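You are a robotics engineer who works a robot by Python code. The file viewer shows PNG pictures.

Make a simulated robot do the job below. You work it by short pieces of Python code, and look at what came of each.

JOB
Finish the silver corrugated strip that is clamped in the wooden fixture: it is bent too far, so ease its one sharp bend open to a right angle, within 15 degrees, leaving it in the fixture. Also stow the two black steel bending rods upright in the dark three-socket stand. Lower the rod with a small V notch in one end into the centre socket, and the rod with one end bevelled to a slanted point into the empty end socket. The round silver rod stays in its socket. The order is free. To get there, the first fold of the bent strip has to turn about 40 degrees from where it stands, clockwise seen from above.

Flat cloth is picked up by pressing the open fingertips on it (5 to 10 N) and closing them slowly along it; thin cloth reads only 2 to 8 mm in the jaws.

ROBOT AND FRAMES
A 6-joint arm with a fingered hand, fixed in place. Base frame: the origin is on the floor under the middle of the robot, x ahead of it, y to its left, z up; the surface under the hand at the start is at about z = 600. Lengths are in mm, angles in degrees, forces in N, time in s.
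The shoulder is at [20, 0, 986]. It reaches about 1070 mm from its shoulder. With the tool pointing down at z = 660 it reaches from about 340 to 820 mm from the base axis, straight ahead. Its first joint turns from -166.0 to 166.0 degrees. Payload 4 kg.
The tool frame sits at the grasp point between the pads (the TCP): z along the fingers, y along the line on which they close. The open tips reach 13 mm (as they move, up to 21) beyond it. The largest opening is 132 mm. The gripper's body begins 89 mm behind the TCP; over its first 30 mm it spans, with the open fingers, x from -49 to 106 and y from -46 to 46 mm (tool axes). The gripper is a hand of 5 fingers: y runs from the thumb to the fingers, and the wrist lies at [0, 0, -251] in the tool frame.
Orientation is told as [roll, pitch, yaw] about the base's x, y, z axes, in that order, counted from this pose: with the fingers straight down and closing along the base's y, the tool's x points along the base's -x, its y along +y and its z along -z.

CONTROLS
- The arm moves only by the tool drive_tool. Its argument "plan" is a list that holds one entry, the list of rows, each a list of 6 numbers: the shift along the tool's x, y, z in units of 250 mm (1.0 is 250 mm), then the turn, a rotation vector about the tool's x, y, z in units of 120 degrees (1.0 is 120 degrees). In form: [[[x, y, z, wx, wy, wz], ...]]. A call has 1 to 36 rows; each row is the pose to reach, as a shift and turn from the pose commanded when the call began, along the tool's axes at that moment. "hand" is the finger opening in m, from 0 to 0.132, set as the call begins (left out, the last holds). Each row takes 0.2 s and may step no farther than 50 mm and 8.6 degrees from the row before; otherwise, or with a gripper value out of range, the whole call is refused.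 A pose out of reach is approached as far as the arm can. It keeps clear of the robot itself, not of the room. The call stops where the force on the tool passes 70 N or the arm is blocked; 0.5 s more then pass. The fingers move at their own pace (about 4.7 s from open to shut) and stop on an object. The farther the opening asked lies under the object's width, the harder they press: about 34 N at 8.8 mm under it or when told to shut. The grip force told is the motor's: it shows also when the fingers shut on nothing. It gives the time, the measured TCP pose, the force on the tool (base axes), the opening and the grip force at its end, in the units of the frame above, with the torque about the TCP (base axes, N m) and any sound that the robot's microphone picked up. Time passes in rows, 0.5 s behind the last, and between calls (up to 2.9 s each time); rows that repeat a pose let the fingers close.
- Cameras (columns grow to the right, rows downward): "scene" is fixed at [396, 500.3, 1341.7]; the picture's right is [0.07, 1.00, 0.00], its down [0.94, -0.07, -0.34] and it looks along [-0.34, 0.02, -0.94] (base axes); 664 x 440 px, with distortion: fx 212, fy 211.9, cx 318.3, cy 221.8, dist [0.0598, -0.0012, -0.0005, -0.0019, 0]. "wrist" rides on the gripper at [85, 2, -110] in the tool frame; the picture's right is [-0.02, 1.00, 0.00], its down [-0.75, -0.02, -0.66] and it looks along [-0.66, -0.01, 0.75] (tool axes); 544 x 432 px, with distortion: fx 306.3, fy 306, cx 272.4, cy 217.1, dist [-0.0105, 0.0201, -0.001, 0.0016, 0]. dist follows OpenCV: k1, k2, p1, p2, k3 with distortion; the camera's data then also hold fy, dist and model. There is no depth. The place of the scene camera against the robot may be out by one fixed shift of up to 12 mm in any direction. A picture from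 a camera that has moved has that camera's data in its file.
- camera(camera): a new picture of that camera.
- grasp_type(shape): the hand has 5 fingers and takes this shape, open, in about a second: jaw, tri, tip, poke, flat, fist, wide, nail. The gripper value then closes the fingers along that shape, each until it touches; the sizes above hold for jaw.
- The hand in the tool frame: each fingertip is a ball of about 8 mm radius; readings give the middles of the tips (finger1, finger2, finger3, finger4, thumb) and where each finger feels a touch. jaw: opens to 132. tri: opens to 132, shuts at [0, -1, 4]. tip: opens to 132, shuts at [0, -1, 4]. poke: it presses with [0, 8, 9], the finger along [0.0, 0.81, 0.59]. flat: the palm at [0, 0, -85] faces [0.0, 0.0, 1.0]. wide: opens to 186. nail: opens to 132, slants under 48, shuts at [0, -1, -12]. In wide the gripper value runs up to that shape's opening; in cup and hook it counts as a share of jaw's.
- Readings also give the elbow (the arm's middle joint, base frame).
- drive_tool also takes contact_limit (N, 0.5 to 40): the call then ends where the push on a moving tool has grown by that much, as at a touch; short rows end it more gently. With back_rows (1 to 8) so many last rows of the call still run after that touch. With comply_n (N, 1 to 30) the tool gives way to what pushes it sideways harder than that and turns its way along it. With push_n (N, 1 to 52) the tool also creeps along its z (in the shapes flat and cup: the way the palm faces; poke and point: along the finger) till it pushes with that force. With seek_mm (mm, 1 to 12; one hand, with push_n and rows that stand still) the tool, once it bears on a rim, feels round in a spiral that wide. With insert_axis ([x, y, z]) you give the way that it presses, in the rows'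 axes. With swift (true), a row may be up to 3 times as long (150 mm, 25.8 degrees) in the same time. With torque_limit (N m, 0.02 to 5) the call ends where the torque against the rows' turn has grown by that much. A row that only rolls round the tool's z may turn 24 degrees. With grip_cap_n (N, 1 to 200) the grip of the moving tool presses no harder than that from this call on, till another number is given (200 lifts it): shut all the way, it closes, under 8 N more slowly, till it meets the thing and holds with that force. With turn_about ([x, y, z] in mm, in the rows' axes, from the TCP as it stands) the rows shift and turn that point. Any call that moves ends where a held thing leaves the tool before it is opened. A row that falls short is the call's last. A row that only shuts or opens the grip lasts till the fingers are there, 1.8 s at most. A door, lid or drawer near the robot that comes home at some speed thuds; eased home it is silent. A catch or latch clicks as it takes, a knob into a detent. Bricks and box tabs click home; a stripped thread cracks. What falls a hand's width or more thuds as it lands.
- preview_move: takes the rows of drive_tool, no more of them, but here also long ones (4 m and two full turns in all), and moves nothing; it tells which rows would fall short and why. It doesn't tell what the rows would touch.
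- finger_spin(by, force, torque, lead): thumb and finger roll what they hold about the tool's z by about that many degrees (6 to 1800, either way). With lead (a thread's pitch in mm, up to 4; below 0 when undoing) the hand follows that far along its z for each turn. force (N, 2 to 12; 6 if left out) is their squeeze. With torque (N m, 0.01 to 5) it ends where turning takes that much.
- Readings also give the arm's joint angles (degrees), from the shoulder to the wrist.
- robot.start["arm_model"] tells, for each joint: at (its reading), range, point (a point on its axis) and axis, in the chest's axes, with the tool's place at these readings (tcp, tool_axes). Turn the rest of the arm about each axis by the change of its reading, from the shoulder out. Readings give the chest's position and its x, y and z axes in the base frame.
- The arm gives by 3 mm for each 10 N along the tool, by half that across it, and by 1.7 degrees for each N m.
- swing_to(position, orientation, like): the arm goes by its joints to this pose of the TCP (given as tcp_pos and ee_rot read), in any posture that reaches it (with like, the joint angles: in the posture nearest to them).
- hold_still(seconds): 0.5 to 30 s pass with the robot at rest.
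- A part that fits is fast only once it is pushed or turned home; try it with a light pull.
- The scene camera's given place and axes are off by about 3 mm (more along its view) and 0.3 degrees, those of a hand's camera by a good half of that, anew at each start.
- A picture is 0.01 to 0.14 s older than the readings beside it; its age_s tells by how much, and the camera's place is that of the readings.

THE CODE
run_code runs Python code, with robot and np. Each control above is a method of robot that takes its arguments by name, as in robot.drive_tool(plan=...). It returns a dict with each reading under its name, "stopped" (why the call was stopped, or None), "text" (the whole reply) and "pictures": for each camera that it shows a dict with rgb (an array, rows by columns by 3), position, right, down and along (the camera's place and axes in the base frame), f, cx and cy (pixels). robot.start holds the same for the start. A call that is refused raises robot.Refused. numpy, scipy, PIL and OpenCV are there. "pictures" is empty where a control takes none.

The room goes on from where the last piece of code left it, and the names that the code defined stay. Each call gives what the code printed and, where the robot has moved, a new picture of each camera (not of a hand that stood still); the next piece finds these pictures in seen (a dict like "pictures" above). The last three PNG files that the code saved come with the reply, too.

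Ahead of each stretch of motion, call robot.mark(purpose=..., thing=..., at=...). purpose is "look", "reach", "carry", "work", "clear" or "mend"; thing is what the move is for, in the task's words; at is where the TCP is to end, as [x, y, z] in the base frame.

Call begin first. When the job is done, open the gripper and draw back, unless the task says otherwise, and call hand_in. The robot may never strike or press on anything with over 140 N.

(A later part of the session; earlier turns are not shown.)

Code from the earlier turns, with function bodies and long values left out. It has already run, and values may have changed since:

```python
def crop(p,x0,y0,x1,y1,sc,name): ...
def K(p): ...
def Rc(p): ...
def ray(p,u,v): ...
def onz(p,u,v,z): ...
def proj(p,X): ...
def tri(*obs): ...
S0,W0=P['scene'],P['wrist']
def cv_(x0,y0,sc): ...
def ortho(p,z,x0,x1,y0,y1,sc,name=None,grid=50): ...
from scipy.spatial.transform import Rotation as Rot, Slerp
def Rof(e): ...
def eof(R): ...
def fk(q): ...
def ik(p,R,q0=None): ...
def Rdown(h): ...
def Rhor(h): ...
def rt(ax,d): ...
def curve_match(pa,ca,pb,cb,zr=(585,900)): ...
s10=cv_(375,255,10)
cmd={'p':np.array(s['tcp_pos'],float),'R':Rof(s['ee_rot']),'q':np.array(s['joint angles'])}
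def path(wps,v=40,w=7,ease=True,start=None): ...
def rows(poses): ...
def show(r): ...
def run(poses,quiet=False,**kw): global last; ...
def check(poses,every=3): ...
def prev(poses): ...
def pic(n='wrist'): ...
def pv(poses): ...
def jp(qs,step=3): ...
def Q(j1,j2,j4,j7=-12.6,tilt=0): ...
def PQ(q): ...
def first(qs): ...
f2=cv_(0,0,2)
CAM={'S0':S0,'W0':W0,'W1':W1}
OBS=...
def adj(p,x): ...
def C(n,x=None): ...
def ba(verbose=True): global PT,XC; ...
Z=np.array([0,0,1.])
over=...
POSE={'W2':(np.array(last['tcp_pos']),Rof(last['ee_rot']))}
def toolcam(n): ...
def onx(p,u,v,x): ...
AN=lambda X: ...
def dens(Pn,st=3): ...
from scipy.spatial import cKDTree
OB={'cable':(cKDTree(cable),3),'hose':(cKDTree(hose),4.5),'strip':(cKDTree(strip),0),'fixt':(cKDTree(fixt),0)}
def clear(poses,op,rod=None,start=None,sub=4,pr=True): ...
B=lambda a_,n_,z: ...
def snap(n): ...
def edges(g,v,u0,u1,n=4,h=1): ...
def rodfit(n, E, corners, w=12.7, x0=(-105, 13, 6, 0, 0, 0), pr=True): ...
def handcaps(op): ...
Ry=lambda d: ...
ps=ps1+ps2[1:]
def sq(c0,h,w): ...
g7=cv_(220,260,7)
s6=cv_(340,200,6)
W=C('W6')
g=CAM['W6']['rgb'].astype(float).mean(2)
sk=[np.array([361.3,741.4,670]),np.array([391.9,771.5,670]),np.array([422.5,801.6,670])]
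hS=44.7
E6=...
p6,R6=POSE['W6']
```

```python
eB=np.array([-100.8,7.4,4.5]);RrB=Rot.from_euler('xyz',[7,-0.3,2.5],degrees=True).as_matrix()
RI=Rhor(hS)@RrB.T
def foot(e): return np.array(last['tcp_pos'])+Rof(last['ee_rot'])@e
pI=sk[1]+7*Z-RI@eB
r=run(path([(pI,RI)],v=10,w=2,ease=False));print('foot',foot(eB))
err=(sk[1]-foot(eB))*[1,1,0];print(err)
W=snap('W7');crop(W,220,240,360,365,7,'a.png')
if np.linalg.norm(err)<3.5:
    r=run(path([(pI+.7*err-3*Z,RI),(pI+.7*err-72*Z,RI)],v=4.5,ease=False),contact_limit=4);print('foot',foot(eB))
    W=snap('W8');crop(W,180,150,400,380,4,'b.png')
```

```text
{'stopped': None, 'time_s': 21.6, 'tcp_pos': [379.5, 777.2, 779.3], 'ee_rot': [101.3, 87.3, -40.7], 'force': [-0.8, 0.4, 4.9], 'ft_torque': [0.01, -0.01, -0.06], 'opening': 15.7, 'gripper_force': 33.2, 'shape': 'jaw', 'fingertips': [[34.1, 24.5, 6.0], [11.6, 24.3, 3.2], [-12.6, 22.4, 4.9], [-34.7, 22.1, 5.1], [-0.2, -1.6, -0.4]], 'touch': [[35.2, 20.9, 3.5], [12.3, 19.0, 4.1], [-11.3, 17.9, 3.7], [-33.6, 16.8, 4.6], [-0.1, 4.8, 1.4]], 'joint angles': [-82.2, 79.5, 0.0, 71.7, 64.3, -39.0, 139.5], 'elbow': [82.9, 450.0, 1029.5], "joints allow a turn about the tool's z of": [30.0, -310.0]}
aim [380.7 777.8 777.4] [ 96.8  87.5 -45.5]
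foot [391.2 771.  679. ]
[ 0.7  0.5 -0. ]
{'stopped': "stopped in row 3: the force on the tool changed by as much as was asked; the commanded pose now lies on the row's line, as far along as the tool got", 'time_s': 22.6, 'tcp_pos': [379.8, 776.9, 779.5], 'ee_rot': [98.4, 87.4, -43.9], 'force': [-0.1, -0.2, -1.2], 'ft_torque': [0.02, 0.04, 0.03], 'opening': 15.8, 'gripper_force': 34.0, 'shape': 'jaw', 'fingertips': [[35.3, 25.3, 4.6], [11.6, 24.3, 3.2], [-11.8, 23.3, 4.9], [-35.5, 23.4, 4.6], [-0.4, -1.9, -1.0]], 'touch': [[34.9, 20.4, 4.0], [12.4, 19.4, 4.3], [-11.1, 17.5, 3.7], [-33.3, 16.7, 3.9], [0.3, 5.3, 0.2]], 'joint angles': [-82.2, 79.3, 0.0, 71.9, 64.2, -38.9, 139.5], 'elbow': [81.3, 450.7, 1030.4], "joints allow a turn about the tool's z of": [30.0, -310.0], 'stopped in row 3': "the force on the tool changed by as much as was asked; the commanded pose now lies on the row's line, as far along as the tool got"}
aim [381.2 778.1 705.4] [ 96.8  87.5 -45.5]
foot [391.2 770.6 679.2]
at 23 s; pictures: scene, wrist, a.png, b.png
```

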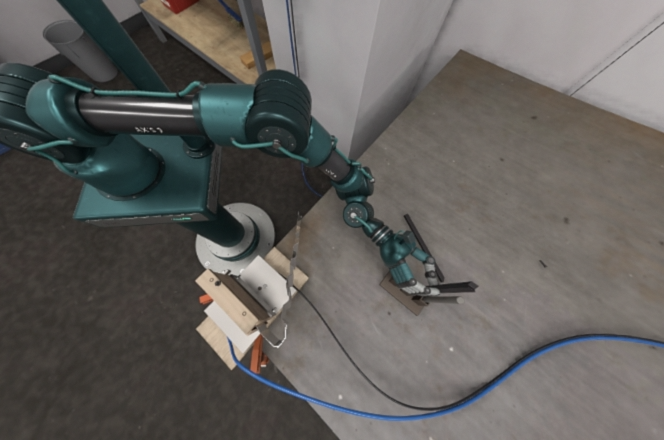

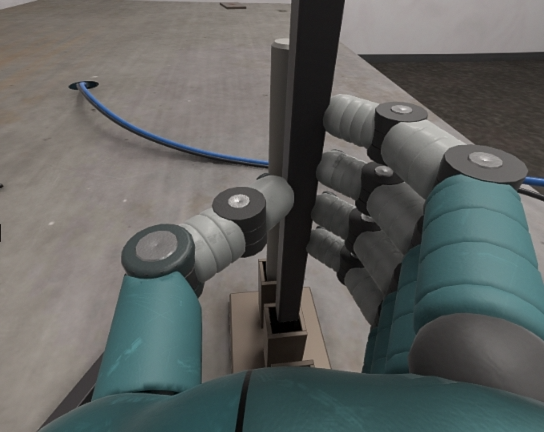

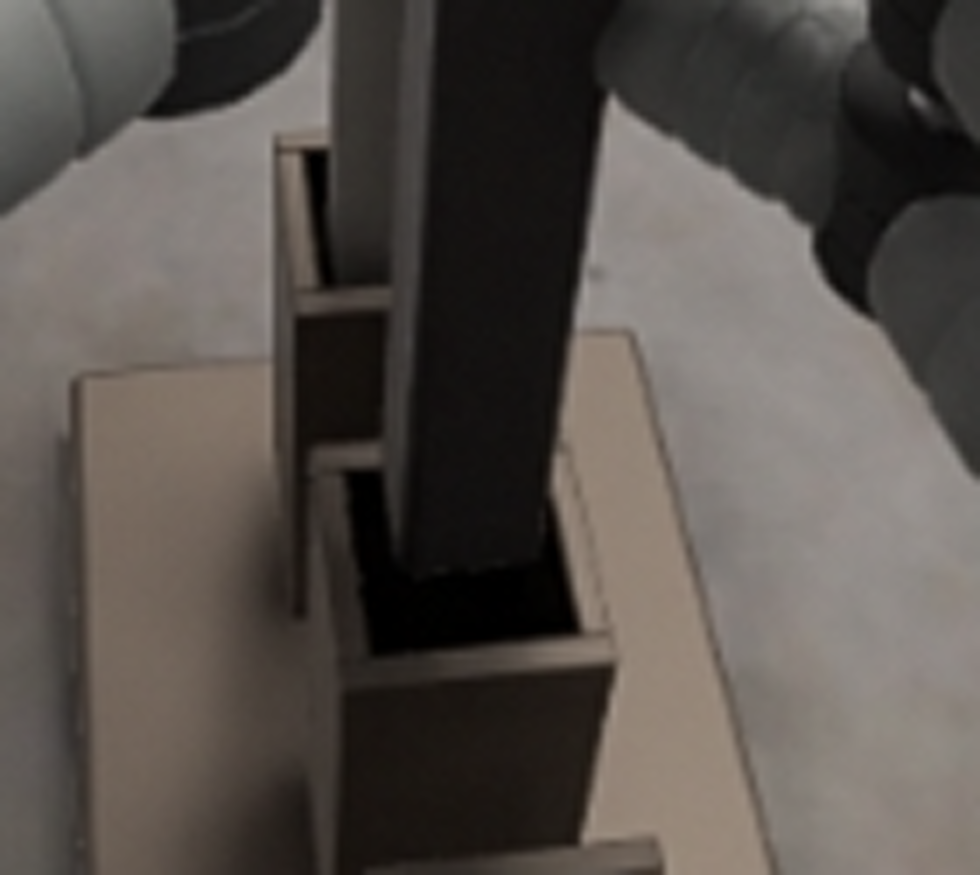

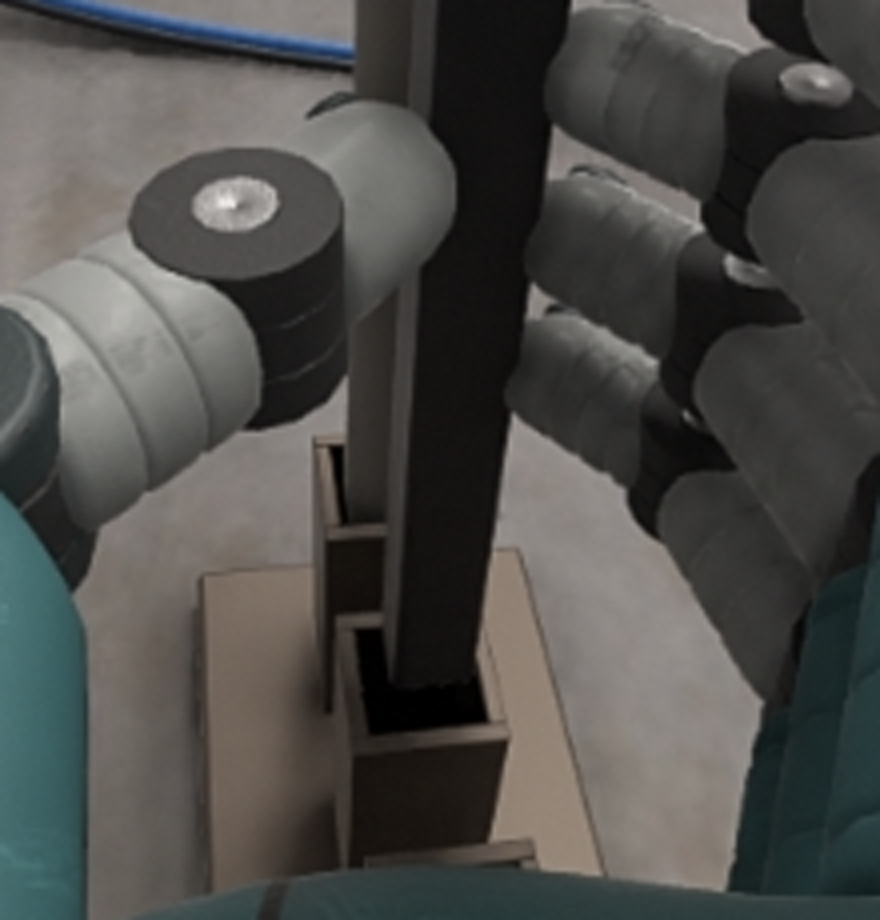

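```python
aS=np.array([np.cos(np.radians(hS)),np.sin(np.radians(hS)),0]);nS=np.cross(Z,aS)
p1=cmd['p']-4.2*aS+.9*nS
r=run([(cmd['p']+1.5*Z-1.5*aS,RI),(p1+1*Z,RI)]+[(p1-z*Z,RI) for z in np.r_[1.5,np.arange(5,73,4.5)]],contact_limit=4);print('foot',foot(eB))
W=snap('W9');crop(W,180,150,400,380,4,'b.png')
```

```text
{'stopped': "stopped in row 19: the force on the tool changed by as much as was asked; the commanded pose now lies on the row's line, as far along as the tool got", 'time_s': 27.0, 'tcp_pos': [377.9, 774.5, 717.2], 'ee_rot': [97.7, 87.5, -44.6], 'force': [0.0, -0.4, -3.5], 'ft_torque': [0.0, 0.05, 0.03], 'opening': 16.4, 'gripper_force': 34.1, 'shape': 'jaw', 'fingertips': [[35.3, 25.3, 4.6], [11.6, 24.3, 3.2], [-11.8, 23.3, 4.9], [-35.5, 23.4, 4.6], [0.1, -0.5, -0.5]], 'touch': [[35.1, 19.8, 4.1], [12.2, 19.1, 3.3], [-11.0, 17.8, 3.5], [-34.4, 17.0, 4.2], [-0.6, 5.3, -0.2]], 'joint angles': [-82.5, 87.0, 0.0, 65.1, 65.1, -39.1, 140.7], 'elbow': [78.7, 451.6, 967.0], "joints allow a turn about the tool's z of": [30.0, -310.0], 'stopped in row 19': "the force on the tool changed by as much as was asked; the commanded pose now lies on the row's line, as far along as the tool got"}
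aim [376.2 774.6 707. ] [ 96.8  87.5 -45.5]
foot [389.1 768.3 616.8]
at 27 s; pictures: scene, wrist, b.png
```

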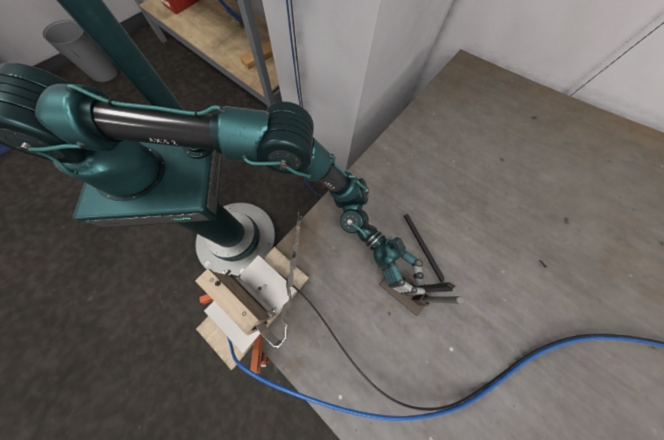

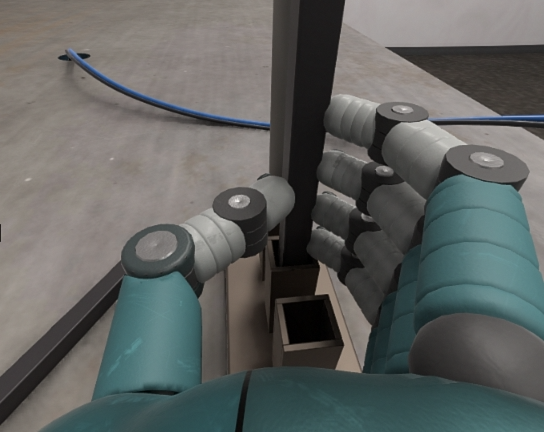

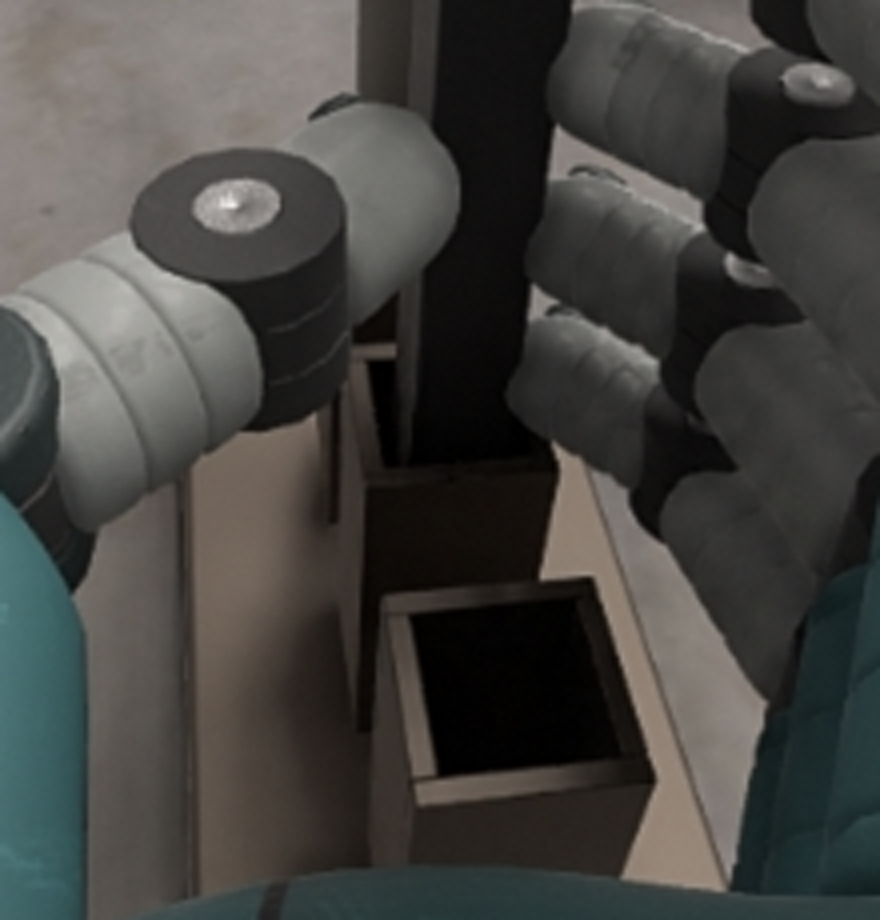

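```python
h7=cv_(220,240,7);h4=cv_(180,150,4)
OBS['skc_nl']={'W6':g7(372,697),'W7':h7(340,690),'W9':h4(364,486)}
OBS['skc_nr']={'W6':g7(628,651),'W7':h7(616,660),'W9':h4(559,471)}
OBS['skc_fl']={'W6':g7(330,460),'W7':h7(309,449),'W9':h4(350,346)}
OBS['st3']['W7']=h7(634,329)
OBS['st4']={'W6':g7(78,367),'W7':h7(75,378)}
OBS['ske']={'S0':s10(261,241),'W9':h4(510,684)}
ba()
W=C('W9');zt=np.mean([PT[k][2] for k in('skc_nl','skc_nr','skc_fl')])
I=np.array([onz(W,*h4(*uv),zt) for uv in [(383,596),(592,578),(656,780),(417,807)]]);print(I,I.mean(0),np.linalg.norm(I-np.roll(I,1,0),axis=1))
crop(S0,395,205,455,290,12,'a.png');crop(W,0,240,160,432,5,'b.png')
ortho(C('S0'),613,90,420,780,960,3,'c.png')
```

```text
[-2.14, 3.67, 7.39, 0.02, 0.33, -0.29, 0.2, 0.22, 1.54, 0.09, 0.0, 0.07]
spot [652.1 533.7 597.4] [0.1, 0.2, 0.8, 0.2]
dspot [573.8 377.3 598.8] [0.5, 0.2, 0.3, 0.3]
dspot2 [676.8 513.9 597.2] [0.4, 1.0, 0.1]
dspot3 [439.3 544.8 599.1] [0.2, 0.8, 0.4]
board1 [331.4 464.8 615.4] [0.2, 0.1, 0.1]
board2 [219.6 354.2 614.9] [0.3, 0.1]
white [262.  323.5 699.1] [0.0, 0.0]
screw1 [342.3 274.8 868.7] [0.0, 0.0]
screw2 [412.7 345.8 869.4] [0.1, 0.1]
Bn_top [648.1 626.1 611.5] [0.1, 0.5, 0.2]
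Bn_bot [647.6 626.8 600.4] [0.1, 0.0]
Bp_top [537.6 404.8 612.9] [0.4, 0.3, 0.4, 0.3]
Bp_top2 [548.8 398.3 613.2] [0.4, 0.6, 0.3, 0.3, 0.2]
bend [478.6 409.1 849.1] [0.6, 0.4, 0.2]
bend0 [476.2 399.4 849.4] [0.1, 0.2, 0.1]
fold [465.3 423.  849.6] [0.5, 0.6, 0.5]
sd [455.6 711.3 597.9] [0.0, 0.0]
st2 [369.1 696.2 607.6] [0.3, 0.1]
ws [234.8 557.6 597.2] [0.2, 0.1]
st3 [466.8 792.  610.6] [0.7, 1.1, 0.5]
skc [390.7 771.4 673.4] [0.2, 0.0]
skc_nl [372.  770.9 673.7] [0.6, 0.8, 1.4]
skc_nr [390.8 752.6 673. ] [0.6, 0.8, 1.2]
skc_fl [390.1 788.8 674.3] [0.5, 1.1, 2.9]
st4 [415.6 852.8 600.8] [0.5, 0.5]
ske [360.1 739.9 674.3] [0.7, 0.1]
[[360.7 758.3 673.7]
 [378.8 740.  673.7]
 [360.7 721.8 673.7]
 [342.5 740.  673.7]] [360.7 740.  673.7] [25.9 25.7 25.7 25.7]
at 27 s; pictures: a.png, b.png, c.png
```

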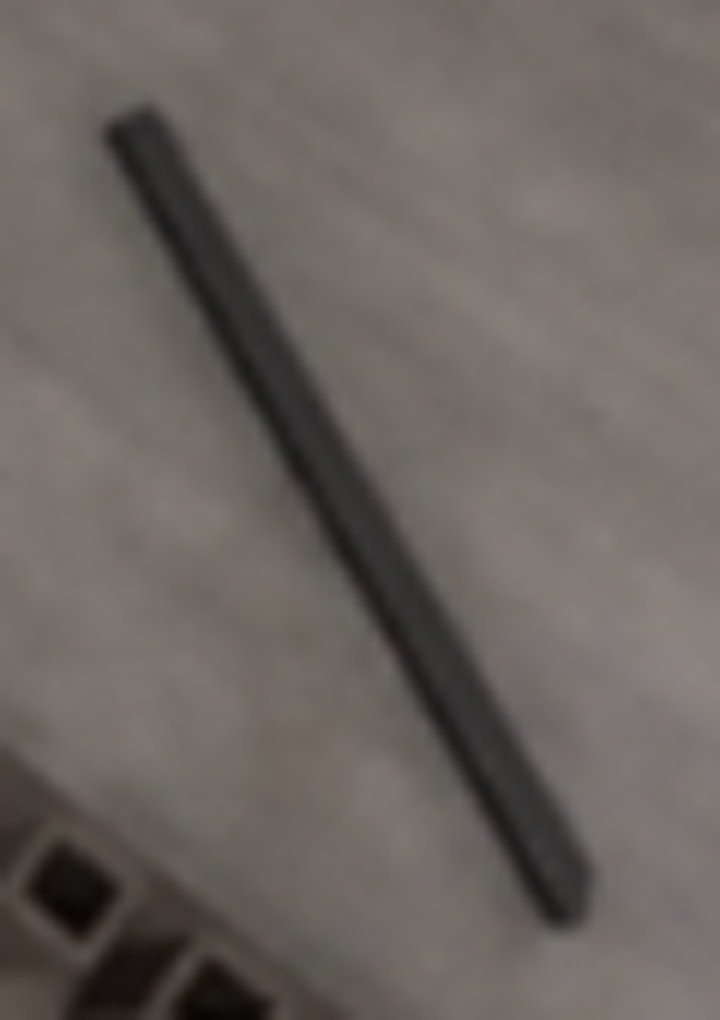

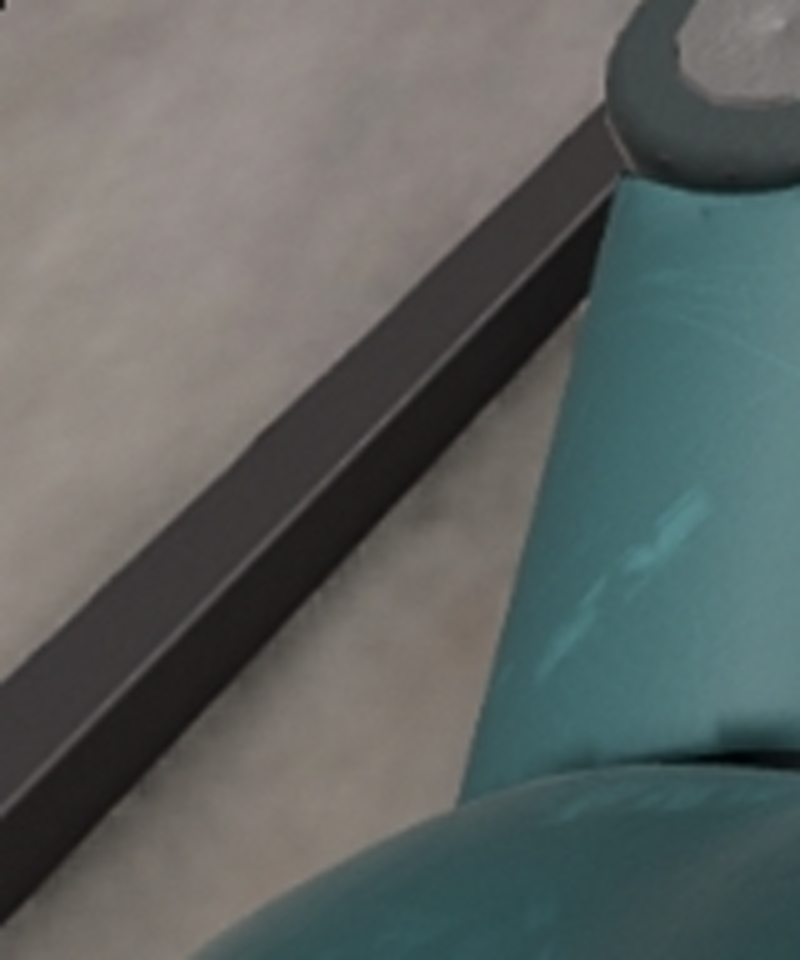

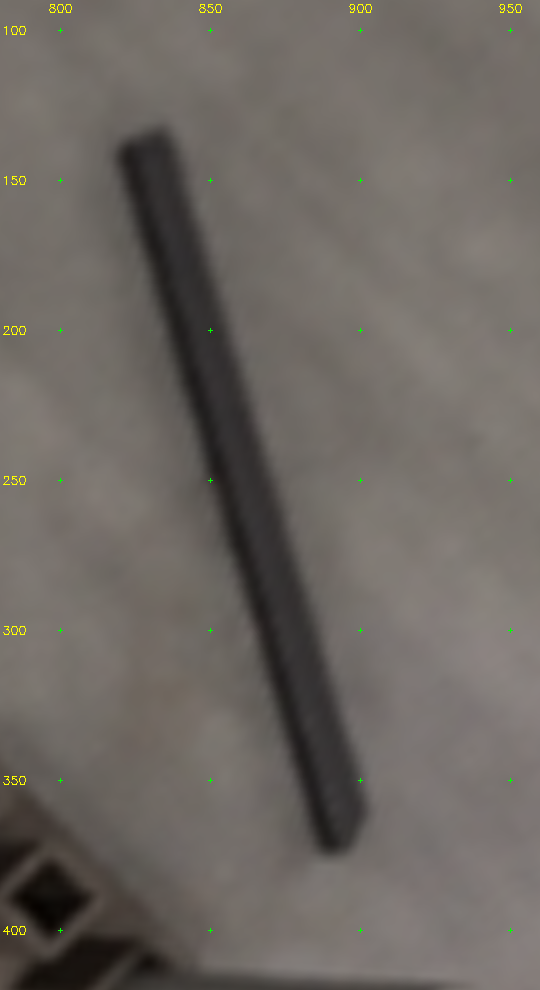

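```python
sk=[np.array([360.5,740.2,674.5]),np.array([390.6,770.8,674.5]),np.array([421,801,674.5])]
k5=cv_(0,240,5);W=C('W9')
for uv,z in [((0,812),613),((620,180),613),((0,686),613),((603,103),613),((0,925),600),((590,297),600)]: print(onz(W,*k5(*uv),z))
hA=16.2;aA=np.array([np.cos(np.radians(hA)),np.sin(np.radians(hA)),0]);nA=np.cross(Z,aA);eA=np.array([134,830.5,600.])
for th in (9,10,11,12,13,14):
    R=Rdown(hA)@rt('x',th);G=eA+20*aA+17*Z;q,e=ik(G,R,cmd['q']*[1,1,1,1,0,-1,1]);print(th,round(R[:,2]@nA,2),q,round(e,1),pv([(cmd['p']-60*aS+30*Z,RI),(np.array([200,780,720.]),Rdown(25)@rt('y',30)),(G-60*R[:,2],R),(G,R)]))
```

```text
[251.6 858.  613. ]
[339.2 883.1 613. ]
[256.2 872.5 613. ]
[346.1 898.8 613. ]
[245.  855.8 600. ]
[327.4 879.  600. ]
9 0.16 [-78.7  93.    0.   12.4 -10.   65.9 162. ] 3.4 would fall short: row 4 (row 4: the arm is stretched; short by 18.0 mm and 0.0 degrees; no clear posture reaches the last pose from here; it does with the tool turned by [29.0, 8.0, 0.0] degrees about the base axes)
10 0.17 [-78.5  93.    0.   12.5 -11.   65.1 162.7] 0.7 every row is in reach
11 0.19 [-78.4  89.1   0.   21.6 -10.   59.2 161.3] 0.0 every row is in reach
12 0.21 [-78.3  87.1   0.   26.4  -9.9  55.4 160.8] 0.0 every row is in reach
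13 0.22 [-78.2  85.6   0.   30.  -10.   52.4 160.5] 0.0 every row is in reach
14 0.24 [-78.   84.5   0.   32.9 -10.2  49.8 160.3] 0.0 every row is in reach
at 27 s; pictures: scene, wrist
```

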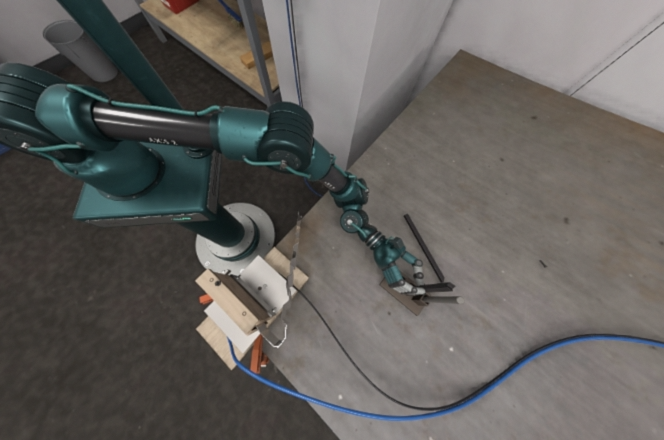

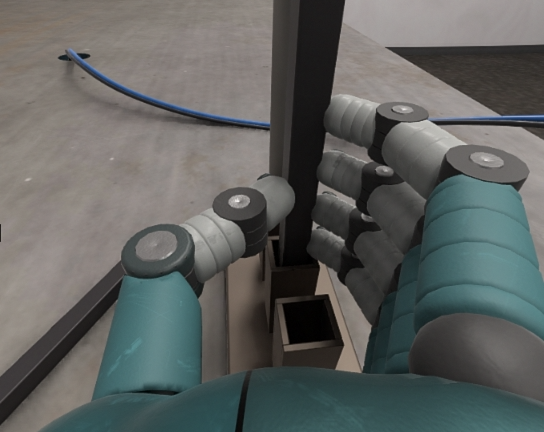

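```python
OB['rodB']=(cKDTree(dens([sk[1],sk[1]+190*Z])),9)
p0=cmd['p'].copy();zt=RI[:,2]*[1,1,0];yt=RI[:,1]*[1,1,0]
back=p0-55*zt+6*yt+16*Z
robot.mark(purpose='clear',thing='rod with a small V notch',at=[float(x) for x in back])
r=run([(cmd['p'],cmd['R'])],hand=0.056)
RA=Rdown(hA)@rt('x',11.3);GA=eA+20*aA+17*Z
ps=path([(p0-22*zt+3*yt+8*Z,RI),(back,RI@rt('y',-4)),((250,765,725),Rdown(28)@rt('y',48)),((180,805,692),Rdown(19)@rt('x',8)@rt('y',12)),(GA-42*RA[:,2],RA)],v=26,w=6.5)
_=clear(ps,56);tx=pv(ps);print(tx)
if tx.startswith('every') and r['opening']>50 and r['gripper_force']<3:
    robot.mark(purpose='reach',thing='rod with one end bevelled',at=[float(x) for x in GA])
    r=run(ps);W=snap('W10');CAM['S10']=pic('scene')
    over(W,[eA+13*Z],'a.png',lines=[(eA+13*Z+k*nA,eA+13*Z+k*nA+90*aA) for k in(-6.5,6.5)])
    crop(CAM['S10'],340,170,520,350,5,'c.png')
```

```text
{'stopped': None, 'time_s': 28.9, 'tcp_pos': [377.9, 774.5, 717.2], 'ee_rot': [98.9, 87.4, -43.4], 'force': [-0.8, 0.6, 0.1], 'mean force': [0.03, 0.3, -0.33], 'ft_torque': [-0.02, 0.03, 0.02], 'opening': 60.1, 'gripper_force': 0.2, 'shape': 'jaw', 'fingertips': [[34.2, 42.4, 5.2], [12.3, 41.9, 5.0], [-12.1, 39.4, 5.4], [-34.7, 40.1, 4.8], [-0.3, -37.3, 3.0]], 'joint angles': [-82.5, 87.0, 0.0, 65.0, 65.1, -39.1, 140.7], 'elbow': [78.7, 451.6, 967.0], "joints allow a turn about the tool's z of": [30.0, -310.0]}
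aim [377.9 774.5 717.2] [ 97.7  87.5 -44.6]
[372.5 768.9 720.3] {'cable': 194, 'hose': 261, 'strip': 199, 'fixt': 277, 'round': 43, 'stand': 17, 'rodB': 7} arm axis 236 [-83.   86.1   0.   67.6  66.6 -39.3 142.9] 0
[361.5 757.9 725.5] {'cable': 191, 'hose': 266, 'strip': 198, 'fixt': 277, 'round': 52, 'stand': 23, 'rodB': 12} arm axis 252 [-84.   84.9   0.   71.5  69.3 -39.4 146.5] 0
[345.7 740.2 731.9] {'cable': 186, 'hose': 276, 'strip': 197, 'fixt': 275, 'round': 68, 'stand': 23, 'rodB': 25} arm axis 264 [-85.4  81.7   0.   78.8  70.8 -38.5 150.4] 0
[324.3 737.1 733. ] {'cable': 188, 'hose': 292, 'strip': 201, 'fixt': 279, 'round': 88, 'stand': 29, 'rodB': 42} arm axis 283 [-87.4  77.8   0.   83.   66.9 -33.4 149. ] 0
[308.6 740.3 732.2] {'cable': 201, 'hose': 313, 'strip': 219, 'fixt': 295, 'round': 98, 'stand': 35, 'rodB': 51} arm axis 301 [-88.7  74.6   0.   83.8  61.6 -26.8 145.4] 0
[295.8 744.5 731.2] {'cable': 215, 'hose': 329, 'strip': 238, 'fixt': 305, 'round': 103, 'stand': 42, 'rodB': 56} arm axis 316 [-89.4  72.    0.   83.3  56.7 -19.8 141.8] 0
[284.1 749.3 730. ] {'cable': 230, 'hose': 340, 'strip': 247, 'fixt': 316, 'round': 108, 'stand': 52, 'rodB': 61} arm axis 329 [-89.8  70.    0.   81.6  52.4 -12.5 138.6] 0
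[272.8 754.5 728.5] {'cable': 243, 'hose': 350, 'strip': 256, 'fixt': 328, 'round': 112, 'stand': 62, 'rodB': 66} arm axis 329 [-89.8  68.5   0.   79.3  48.4  -5.  136. ] 0
[261.1 760.  726.8] {'cable': 255, 'hose': 359, 'strip': 265, 'fixt': 340, 'round': 117, 'stand': 73, 'rodB': 72} arm axis 325 [-89.6  67.4   0.   76.5  44.6   2.4 134.1] 0
[248.2 765.8 724.7] {'cable': 269, 'hose': 370, 'strip': 276, 'fixt': 352, 'round': 123, 'stand': 83, 'rodB': 80} arm axis 320 [-89.1  66.5   0.   73.9  40.6   9.2 133.3] 0
[235.7 771.4 721.8] {'cable': 282, 'hose': 381, 'strip': 286, 'fixt': 362, 'round': 130, 'stand': 90, 'rodB': 89} arm axis 314 [-88.3  66.    0.   71.2  36.3  15.4 133.6] 0
[224.2 777.1 717.9] {'cable': 292, 'hose': 391, 'strip': 296, 'fixt': 372, 'round': 138, 'stand': 93, 'rodB': 98} arm axis 306 [-87.4  65.9   0.   68.2  32.   21.5 134.5] 0
[213.2 783.2 713.1] {'cable': 299, 'hose': 400, 'strip': 305, 'fixt': 381, 'round': 146, 'stand': 96, 'rodB': 108} arm axis 297 [-86.2  66.4   0.   64.8  27.3  27.5 136.2] 0
[202.3 789.7 707.1] {'cable': 308, 'hose': 410, 'strip': 314, 'fixt': 389, 'round': 155, 'stand': 100, 'rodB': 118} arm axis 285 [-84.9  67.4   0.   61.   22.2  33.4 138.7] 0
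[191.1 797.1 700. ] {'cable': 316, 'hose': 419, 'strip': 323, 'fixt': 399, 'round': 153, 'stand': 106, 'rodB': 123} arm axis 272 [-83.4  68.9   0.   56.6  16.3  39.  142. ] 0
[179.3 805.5 691.5] {'cable': 325, 'hose': 430, 'strip': 328, 'fixt': 407, 'round': 151, 'stand': 113, 'rodB': 123} arm axis 258 [-81.8  71.2   0.   51.4   9.5  44.5 146.3] 0
[167.1 816.3 676.6] {'cable': 334, 'hose': 437, 'strip': 330, 'fixt': 409, 'round': 150, 'stand': 120, 'rodB': 124} arm axis 242 [-80.1  74.9   0.   44.6   1.   49.3 152.2] 0
[159.4 824.2 664.4] {'cable': 344, 'hose': 434, 'strip': 331, 'fixt': 409, 'round': 150, 'stand': 128, 'rodB': 126} arm axis 231 [-78.9  78.3   0.   38.8  -5.4  52.4 157. ] 0
[155.5 828.2 658.2] {'cable': 351, 'hose': 433, 'strip': 332, 'fixt': 410, 'round': 151, 'stand': 134, 'rodB': 128} arm axis 225 [-78.2  80.4   0.   35.1  -9.   54.2 159.8] 0
every row is in reach
{'stopped': None, 'time_s': 33.2, 'tcp_pos': [153.4, 827.9, 657.1], 'ee_rot': [-11.1, 0.3, -163.7], 'force': [0.7, 0.4, -0.2], 'ft_torque': [0.04, 0.01, 0.0], 'opening': 55.4, 'gripper_force': 0.1, 'shape': 'jaw', 'fingertips': [[35.0, 36.8, 4.8], [12.4, 36.5, 5.4], [-12.1, 35.7, 5.1], [-35.7, 35.8, 4.8], [-0.3, -37.3, 3.0]], 'joint angles': [-78.5, 80.5, 0.0, 35.0, -8.4, 54.3, 159.5], 'elbow': [110.8, 445.3, 1019.3], "joints allow a turn about the tool's z of": [10.0, -330.0]}
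aim [155.5 828.2 658.2] [ -11.3    0.  -163.8]
at 33 s; pictures: scene, wrist, a.png, c.png
```

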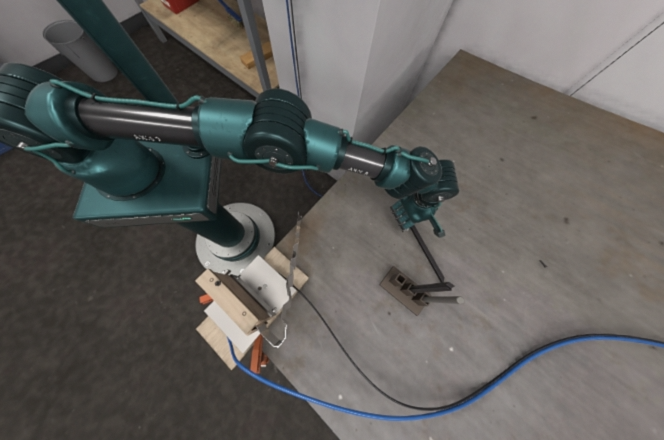

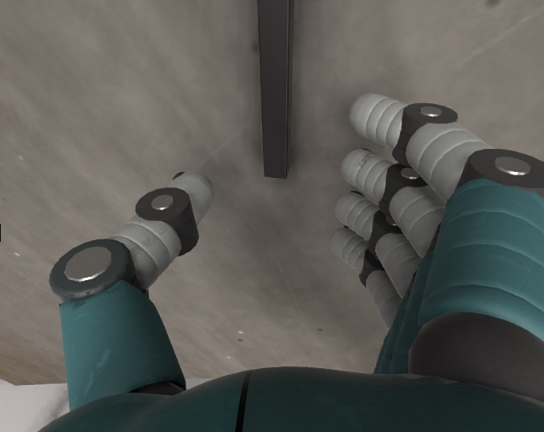

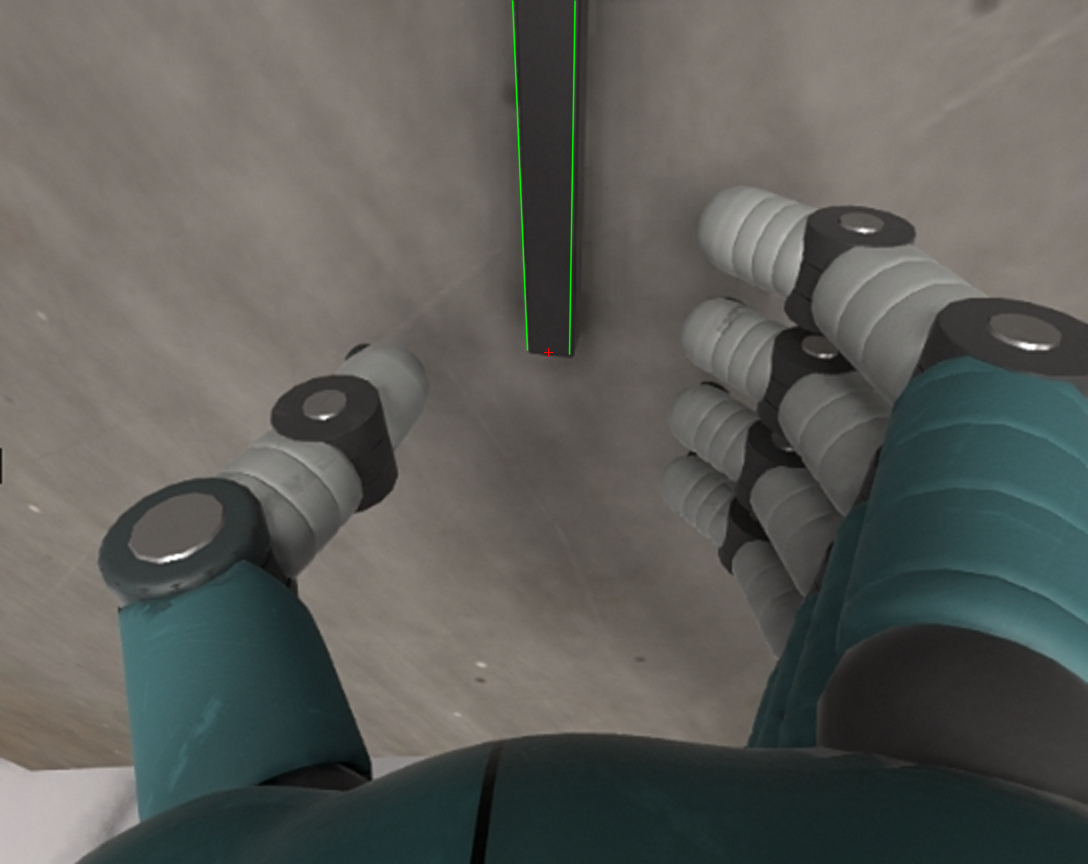

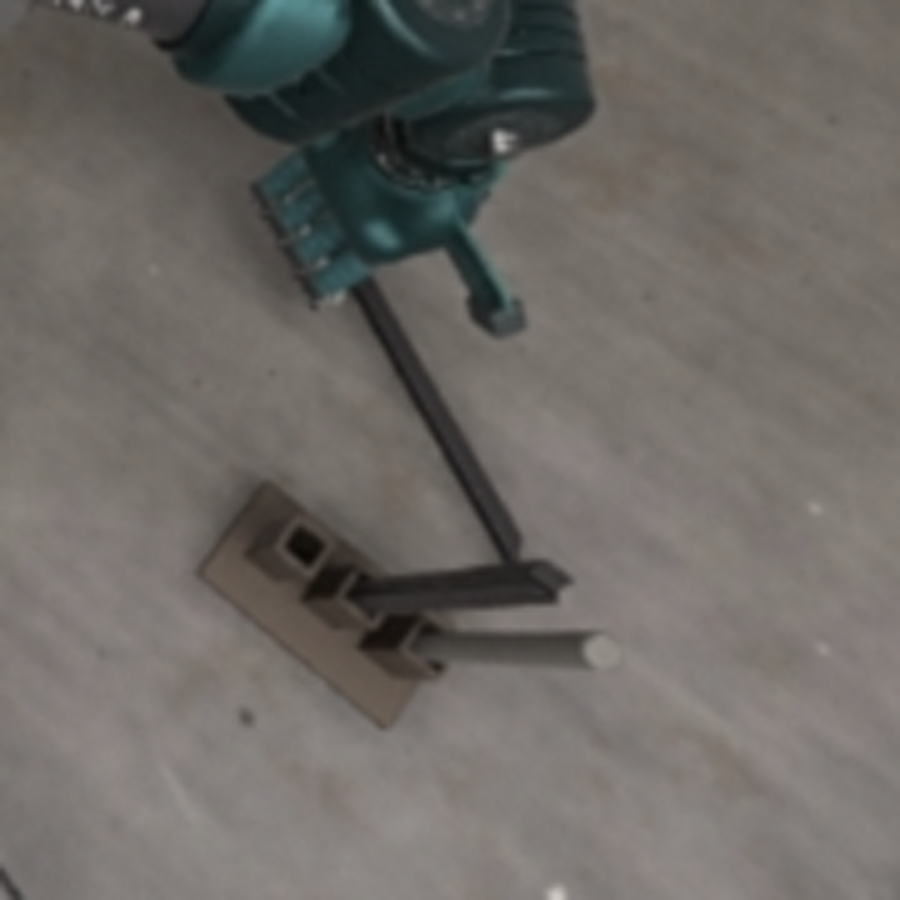

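```python
RA=Rdown(hA)@rt('x',10.8);GA=eA+20*aA-2*nA+17*Z
ps=path([(GA-3*RA[:,2],RA)],v=5,ease=False)+[(GA-1.5*RA[:,2],RA),(GA,RA)];print(ik(GA,RA,cmd['q']),pv(ps))
r=run(ps,hand=0.024,contact_limit=3)
W=snap('W11');crop(W,120,0,460,300,3,'a.png')
```

```text
(array([-78.4,  88.4,   0. ,  23.3,  -9.6,  58.4, 160.8]), 1.686584535092558e-13) every row is in reach
{'stopped': "stopped in row 10: the force on the tool changed by as much as was asked; the commanded pose now lies on the row's line, as far along as the tool got", 'time_s': 36.2, 'tcp_pos': [152.4, 833.1, 617.8], 'ee_rot': [-10.7, 0.1, -163.8], 'force': [-0.5, 0.2, 0.8], 'ft_torque': [-0.04, 0.03, -0.02], 'opening': 25.3, 'gripper_force': 0.0, 'shape': 'jaw', 'fingertips': [[34.5, 20.2, 4.7], [12.2, 19.3, 5.3], [-11.9, 20.2, 4.5], [-34.5, 20.0, 5.1], [0.2, -22.2, 2.5]], 'touch': [None, None, [-13.5, 18.8, 14.3], None, None], 'joint angles': [-78.5, 88.1, 0.0, 23.9, -9.3, 58.2, 160.6], 'elbow': [110.2, 445.4, 961.6], "joints allow a turn about the tool's z of": [10.0, -340.0], 'stopped in row 10': "the force on the tool changed by as much as was asked; the commanded pose now lies on the row's line, as far along as the tool got"}
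aim [153.8 834.2 617. ] [ -10.8    0.  -163.8]
at 36 s; pictures: scene, wrist, a.png
```

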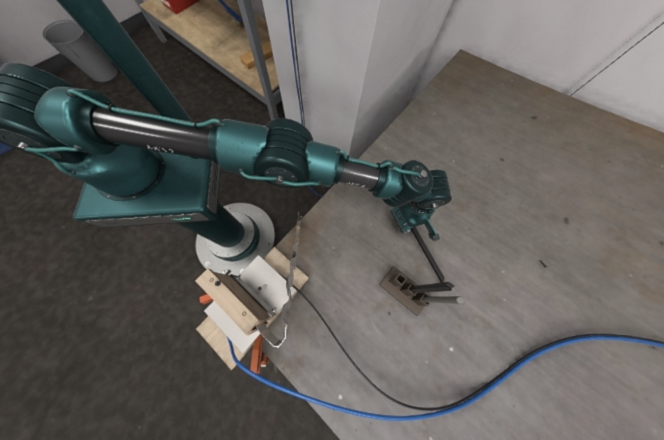

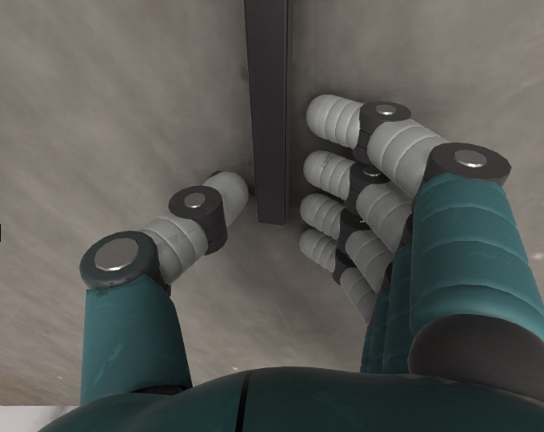

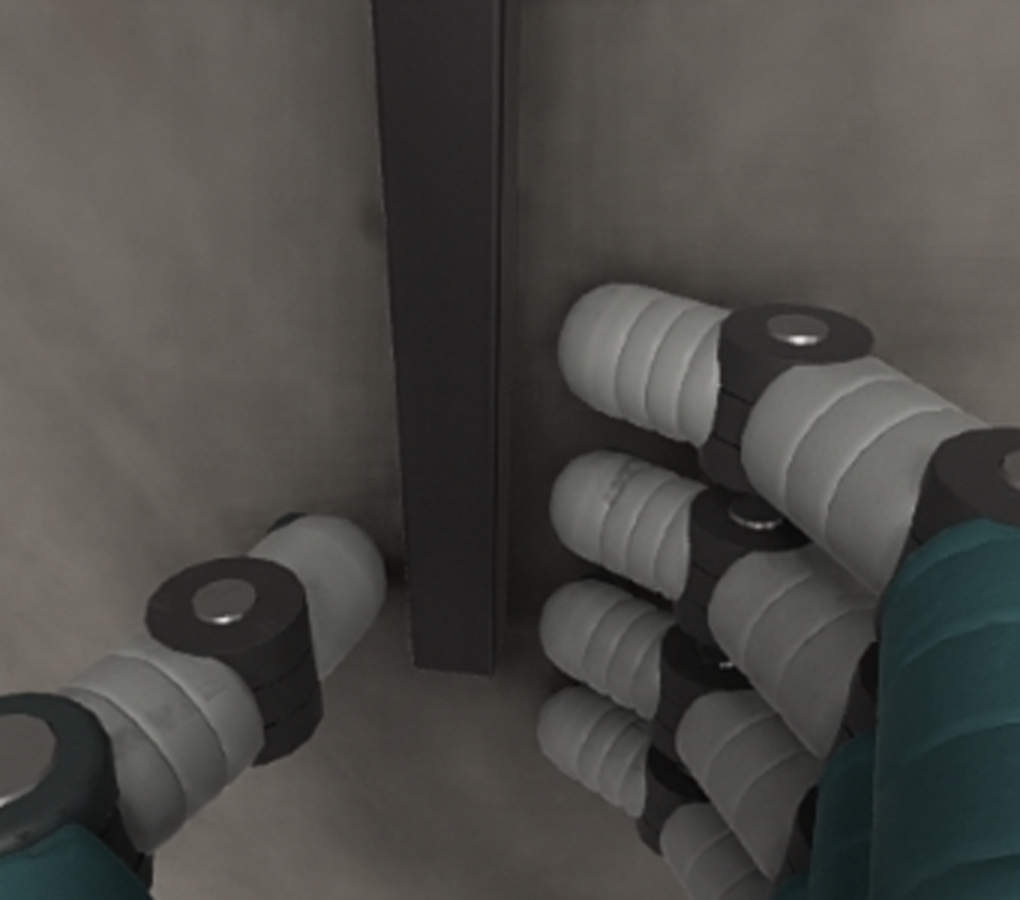

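```python
p1=cmd['p']-1.2*Z
r=run([(p1,RA)]*3,hand=0.0,grip_cap_n=8)
W=snap('W12');crop(W,120,0,460,300,3,'a.png')
```

```text
{'stopped': None, 'time_s': 37.3, 'tcp_pos': [153.8, 833.1, 616.4], 'ee_rot': [-10.7, 0.1, -163.8], 'force': [0.7, -1.1, 0.9], 'mean force': [-0.08, -0.44, 0.43], 'ft_torque': [0.0, -0.01, -0.05], 'opening': 11.4, 'gripper_force': 0.1, 'shape': 'jaw', 'fingertips': [[34.9, 10.8, 6.6], [11.9, 12.8, 6.1], [-11.5, 13.3, 5.2], [-35.4, 10.6, 5.3], [-0.4, -19.2, 3.3]], 'touch': [[34.3, 5.3, 7.2], [11.9, 5.0, 6.9], None, None, [0.6, -10.5, 4.4]], 'joint angles': [-78.5, 88.1, 0.0, 23.9, -9.3, 58.1, 160.6], 'elbow': [110.2, 445.4, 961.6], "joints allow a turn about the tool's z of": [10.0, -340.0]}
aim [152.4 833.1 616.6] [ -10.8    0.  -163.8]
at 37 s; pictures: scene, wrist, a.png
```

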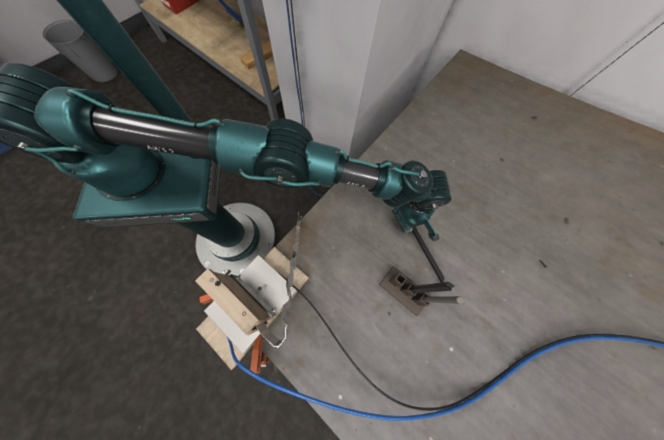

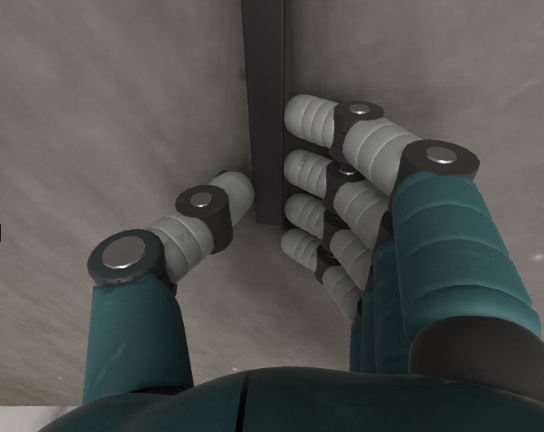

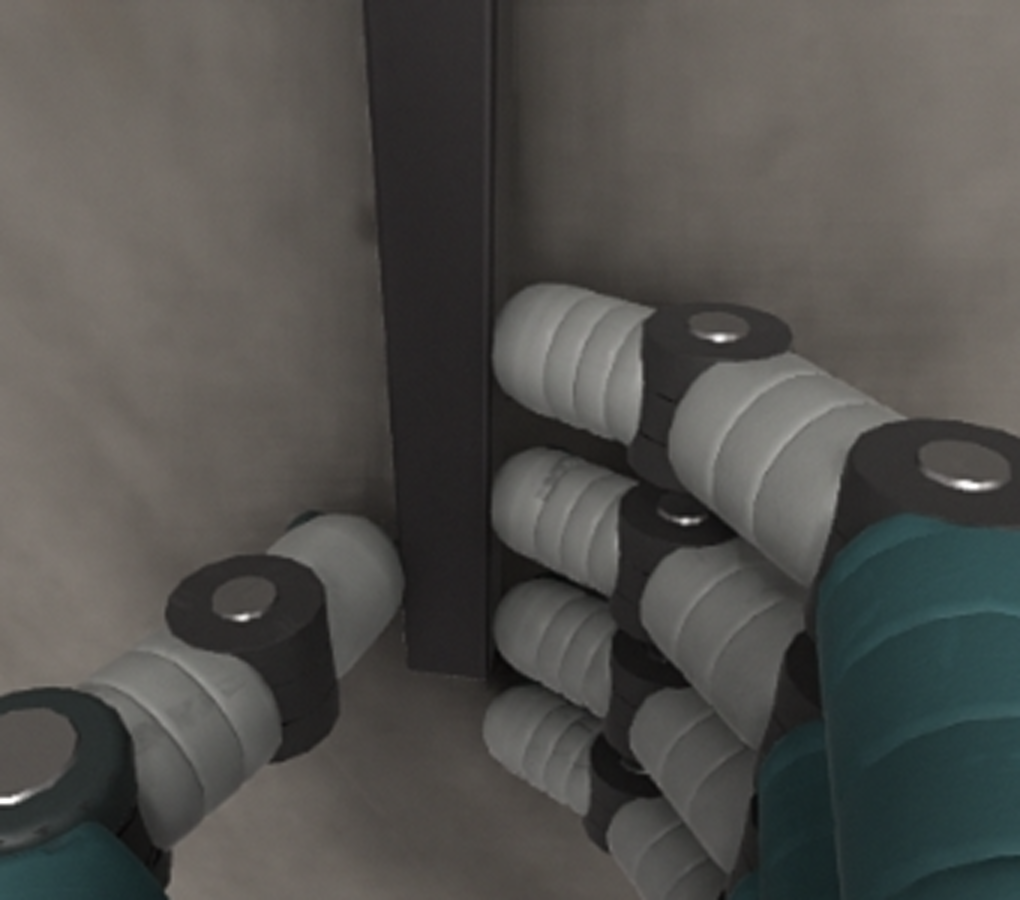

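```python
G1=np.array([142,708,616.2]);R1=Rdown(38)
ps=[(cmd['p']+np.array([0,-d,0]),RA) for d in (.3,1.,2.5)]
ps+=path([((150,778,616.2),Rdown(24)@rt('x',3)),(G1,R1)],v=14,w=3,start=ps[-1]);check(ps);tx=pv(ps);print(tx)
robot.mark(purpose='carry',thing='rod with one end bevelled',at=[float(x) for x in G1])
r=run(ps)
W=snap('W13');CAM['S13']=pic('scene');crop(W,120,0,460,300,3,'a.png');crop(CAM['S13'],330,170,510,350,5,'c.png')
```

```text
0 [152.4 832.8 616.6] [-78.6  87.5   0.   25.3  -9.2  57.2 160.6] 0.0
3 [152.3 826.2 616.6] [-78.7  86.    0.   28.8  -8.4  56.1 159.2] 0.0
6 [150.8 790.3 616.2] [-79.5  81.6   0.   38.5  -4.   56.3 150.9] 0.0
9 [147.4 748.8 616.2] [-80.   75.6   0.   53.1  -1.2  50.4 141.6] 0.0
12 [142.7 712.4 616.2] [-80.2  71.1   0.   64.5  -0.   44.4 133.2] 0.0
13 [142.  708.  616.2] [-80.2  70.5   0.   65.9   0.   43.6 132.2] 0.0
every row is in reach
{'stopped': None, 'time_s': 40.6, 'tcp_pos': [143.3, 708.8, 615.8], 'ee_rot': [-0.3, 0.1, -141.8], 'force': [-0.2, 2.6, 4.8], 'ft_torque': [0.04, -0.04, -0.04], 'opening': 10.1, 'gripper_force': 7.9, 'shape': 'jaw', 'fingertips': [[34.8, 8.1, 5.6], [12.0, 11.5, 4.7], [-12.0, 11.7, 5.4], [-35.6, 4.8, 4.1], [0.5, -16.8, 1.7]], 'touch': [[34.0, 3.4, 4.6], [10.6, 4.0, 5.1], [-11.7, 6.4, 5.9], None, [-0.8, -8.7, 2.1]], 'joint angles': [-80.1, 70.6, 0.0, 65.7, -0.1, 43.3, 131.9], 'elbow': [97.2, 436.3, 1098.3], "joints allow a turn about the tool's z of": [40.0, -300.0]}
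aim [142.  708.  616.2] [   0.    0. -142.]
at 41 s; pictures: scene, wrist, a.png, c.png
```

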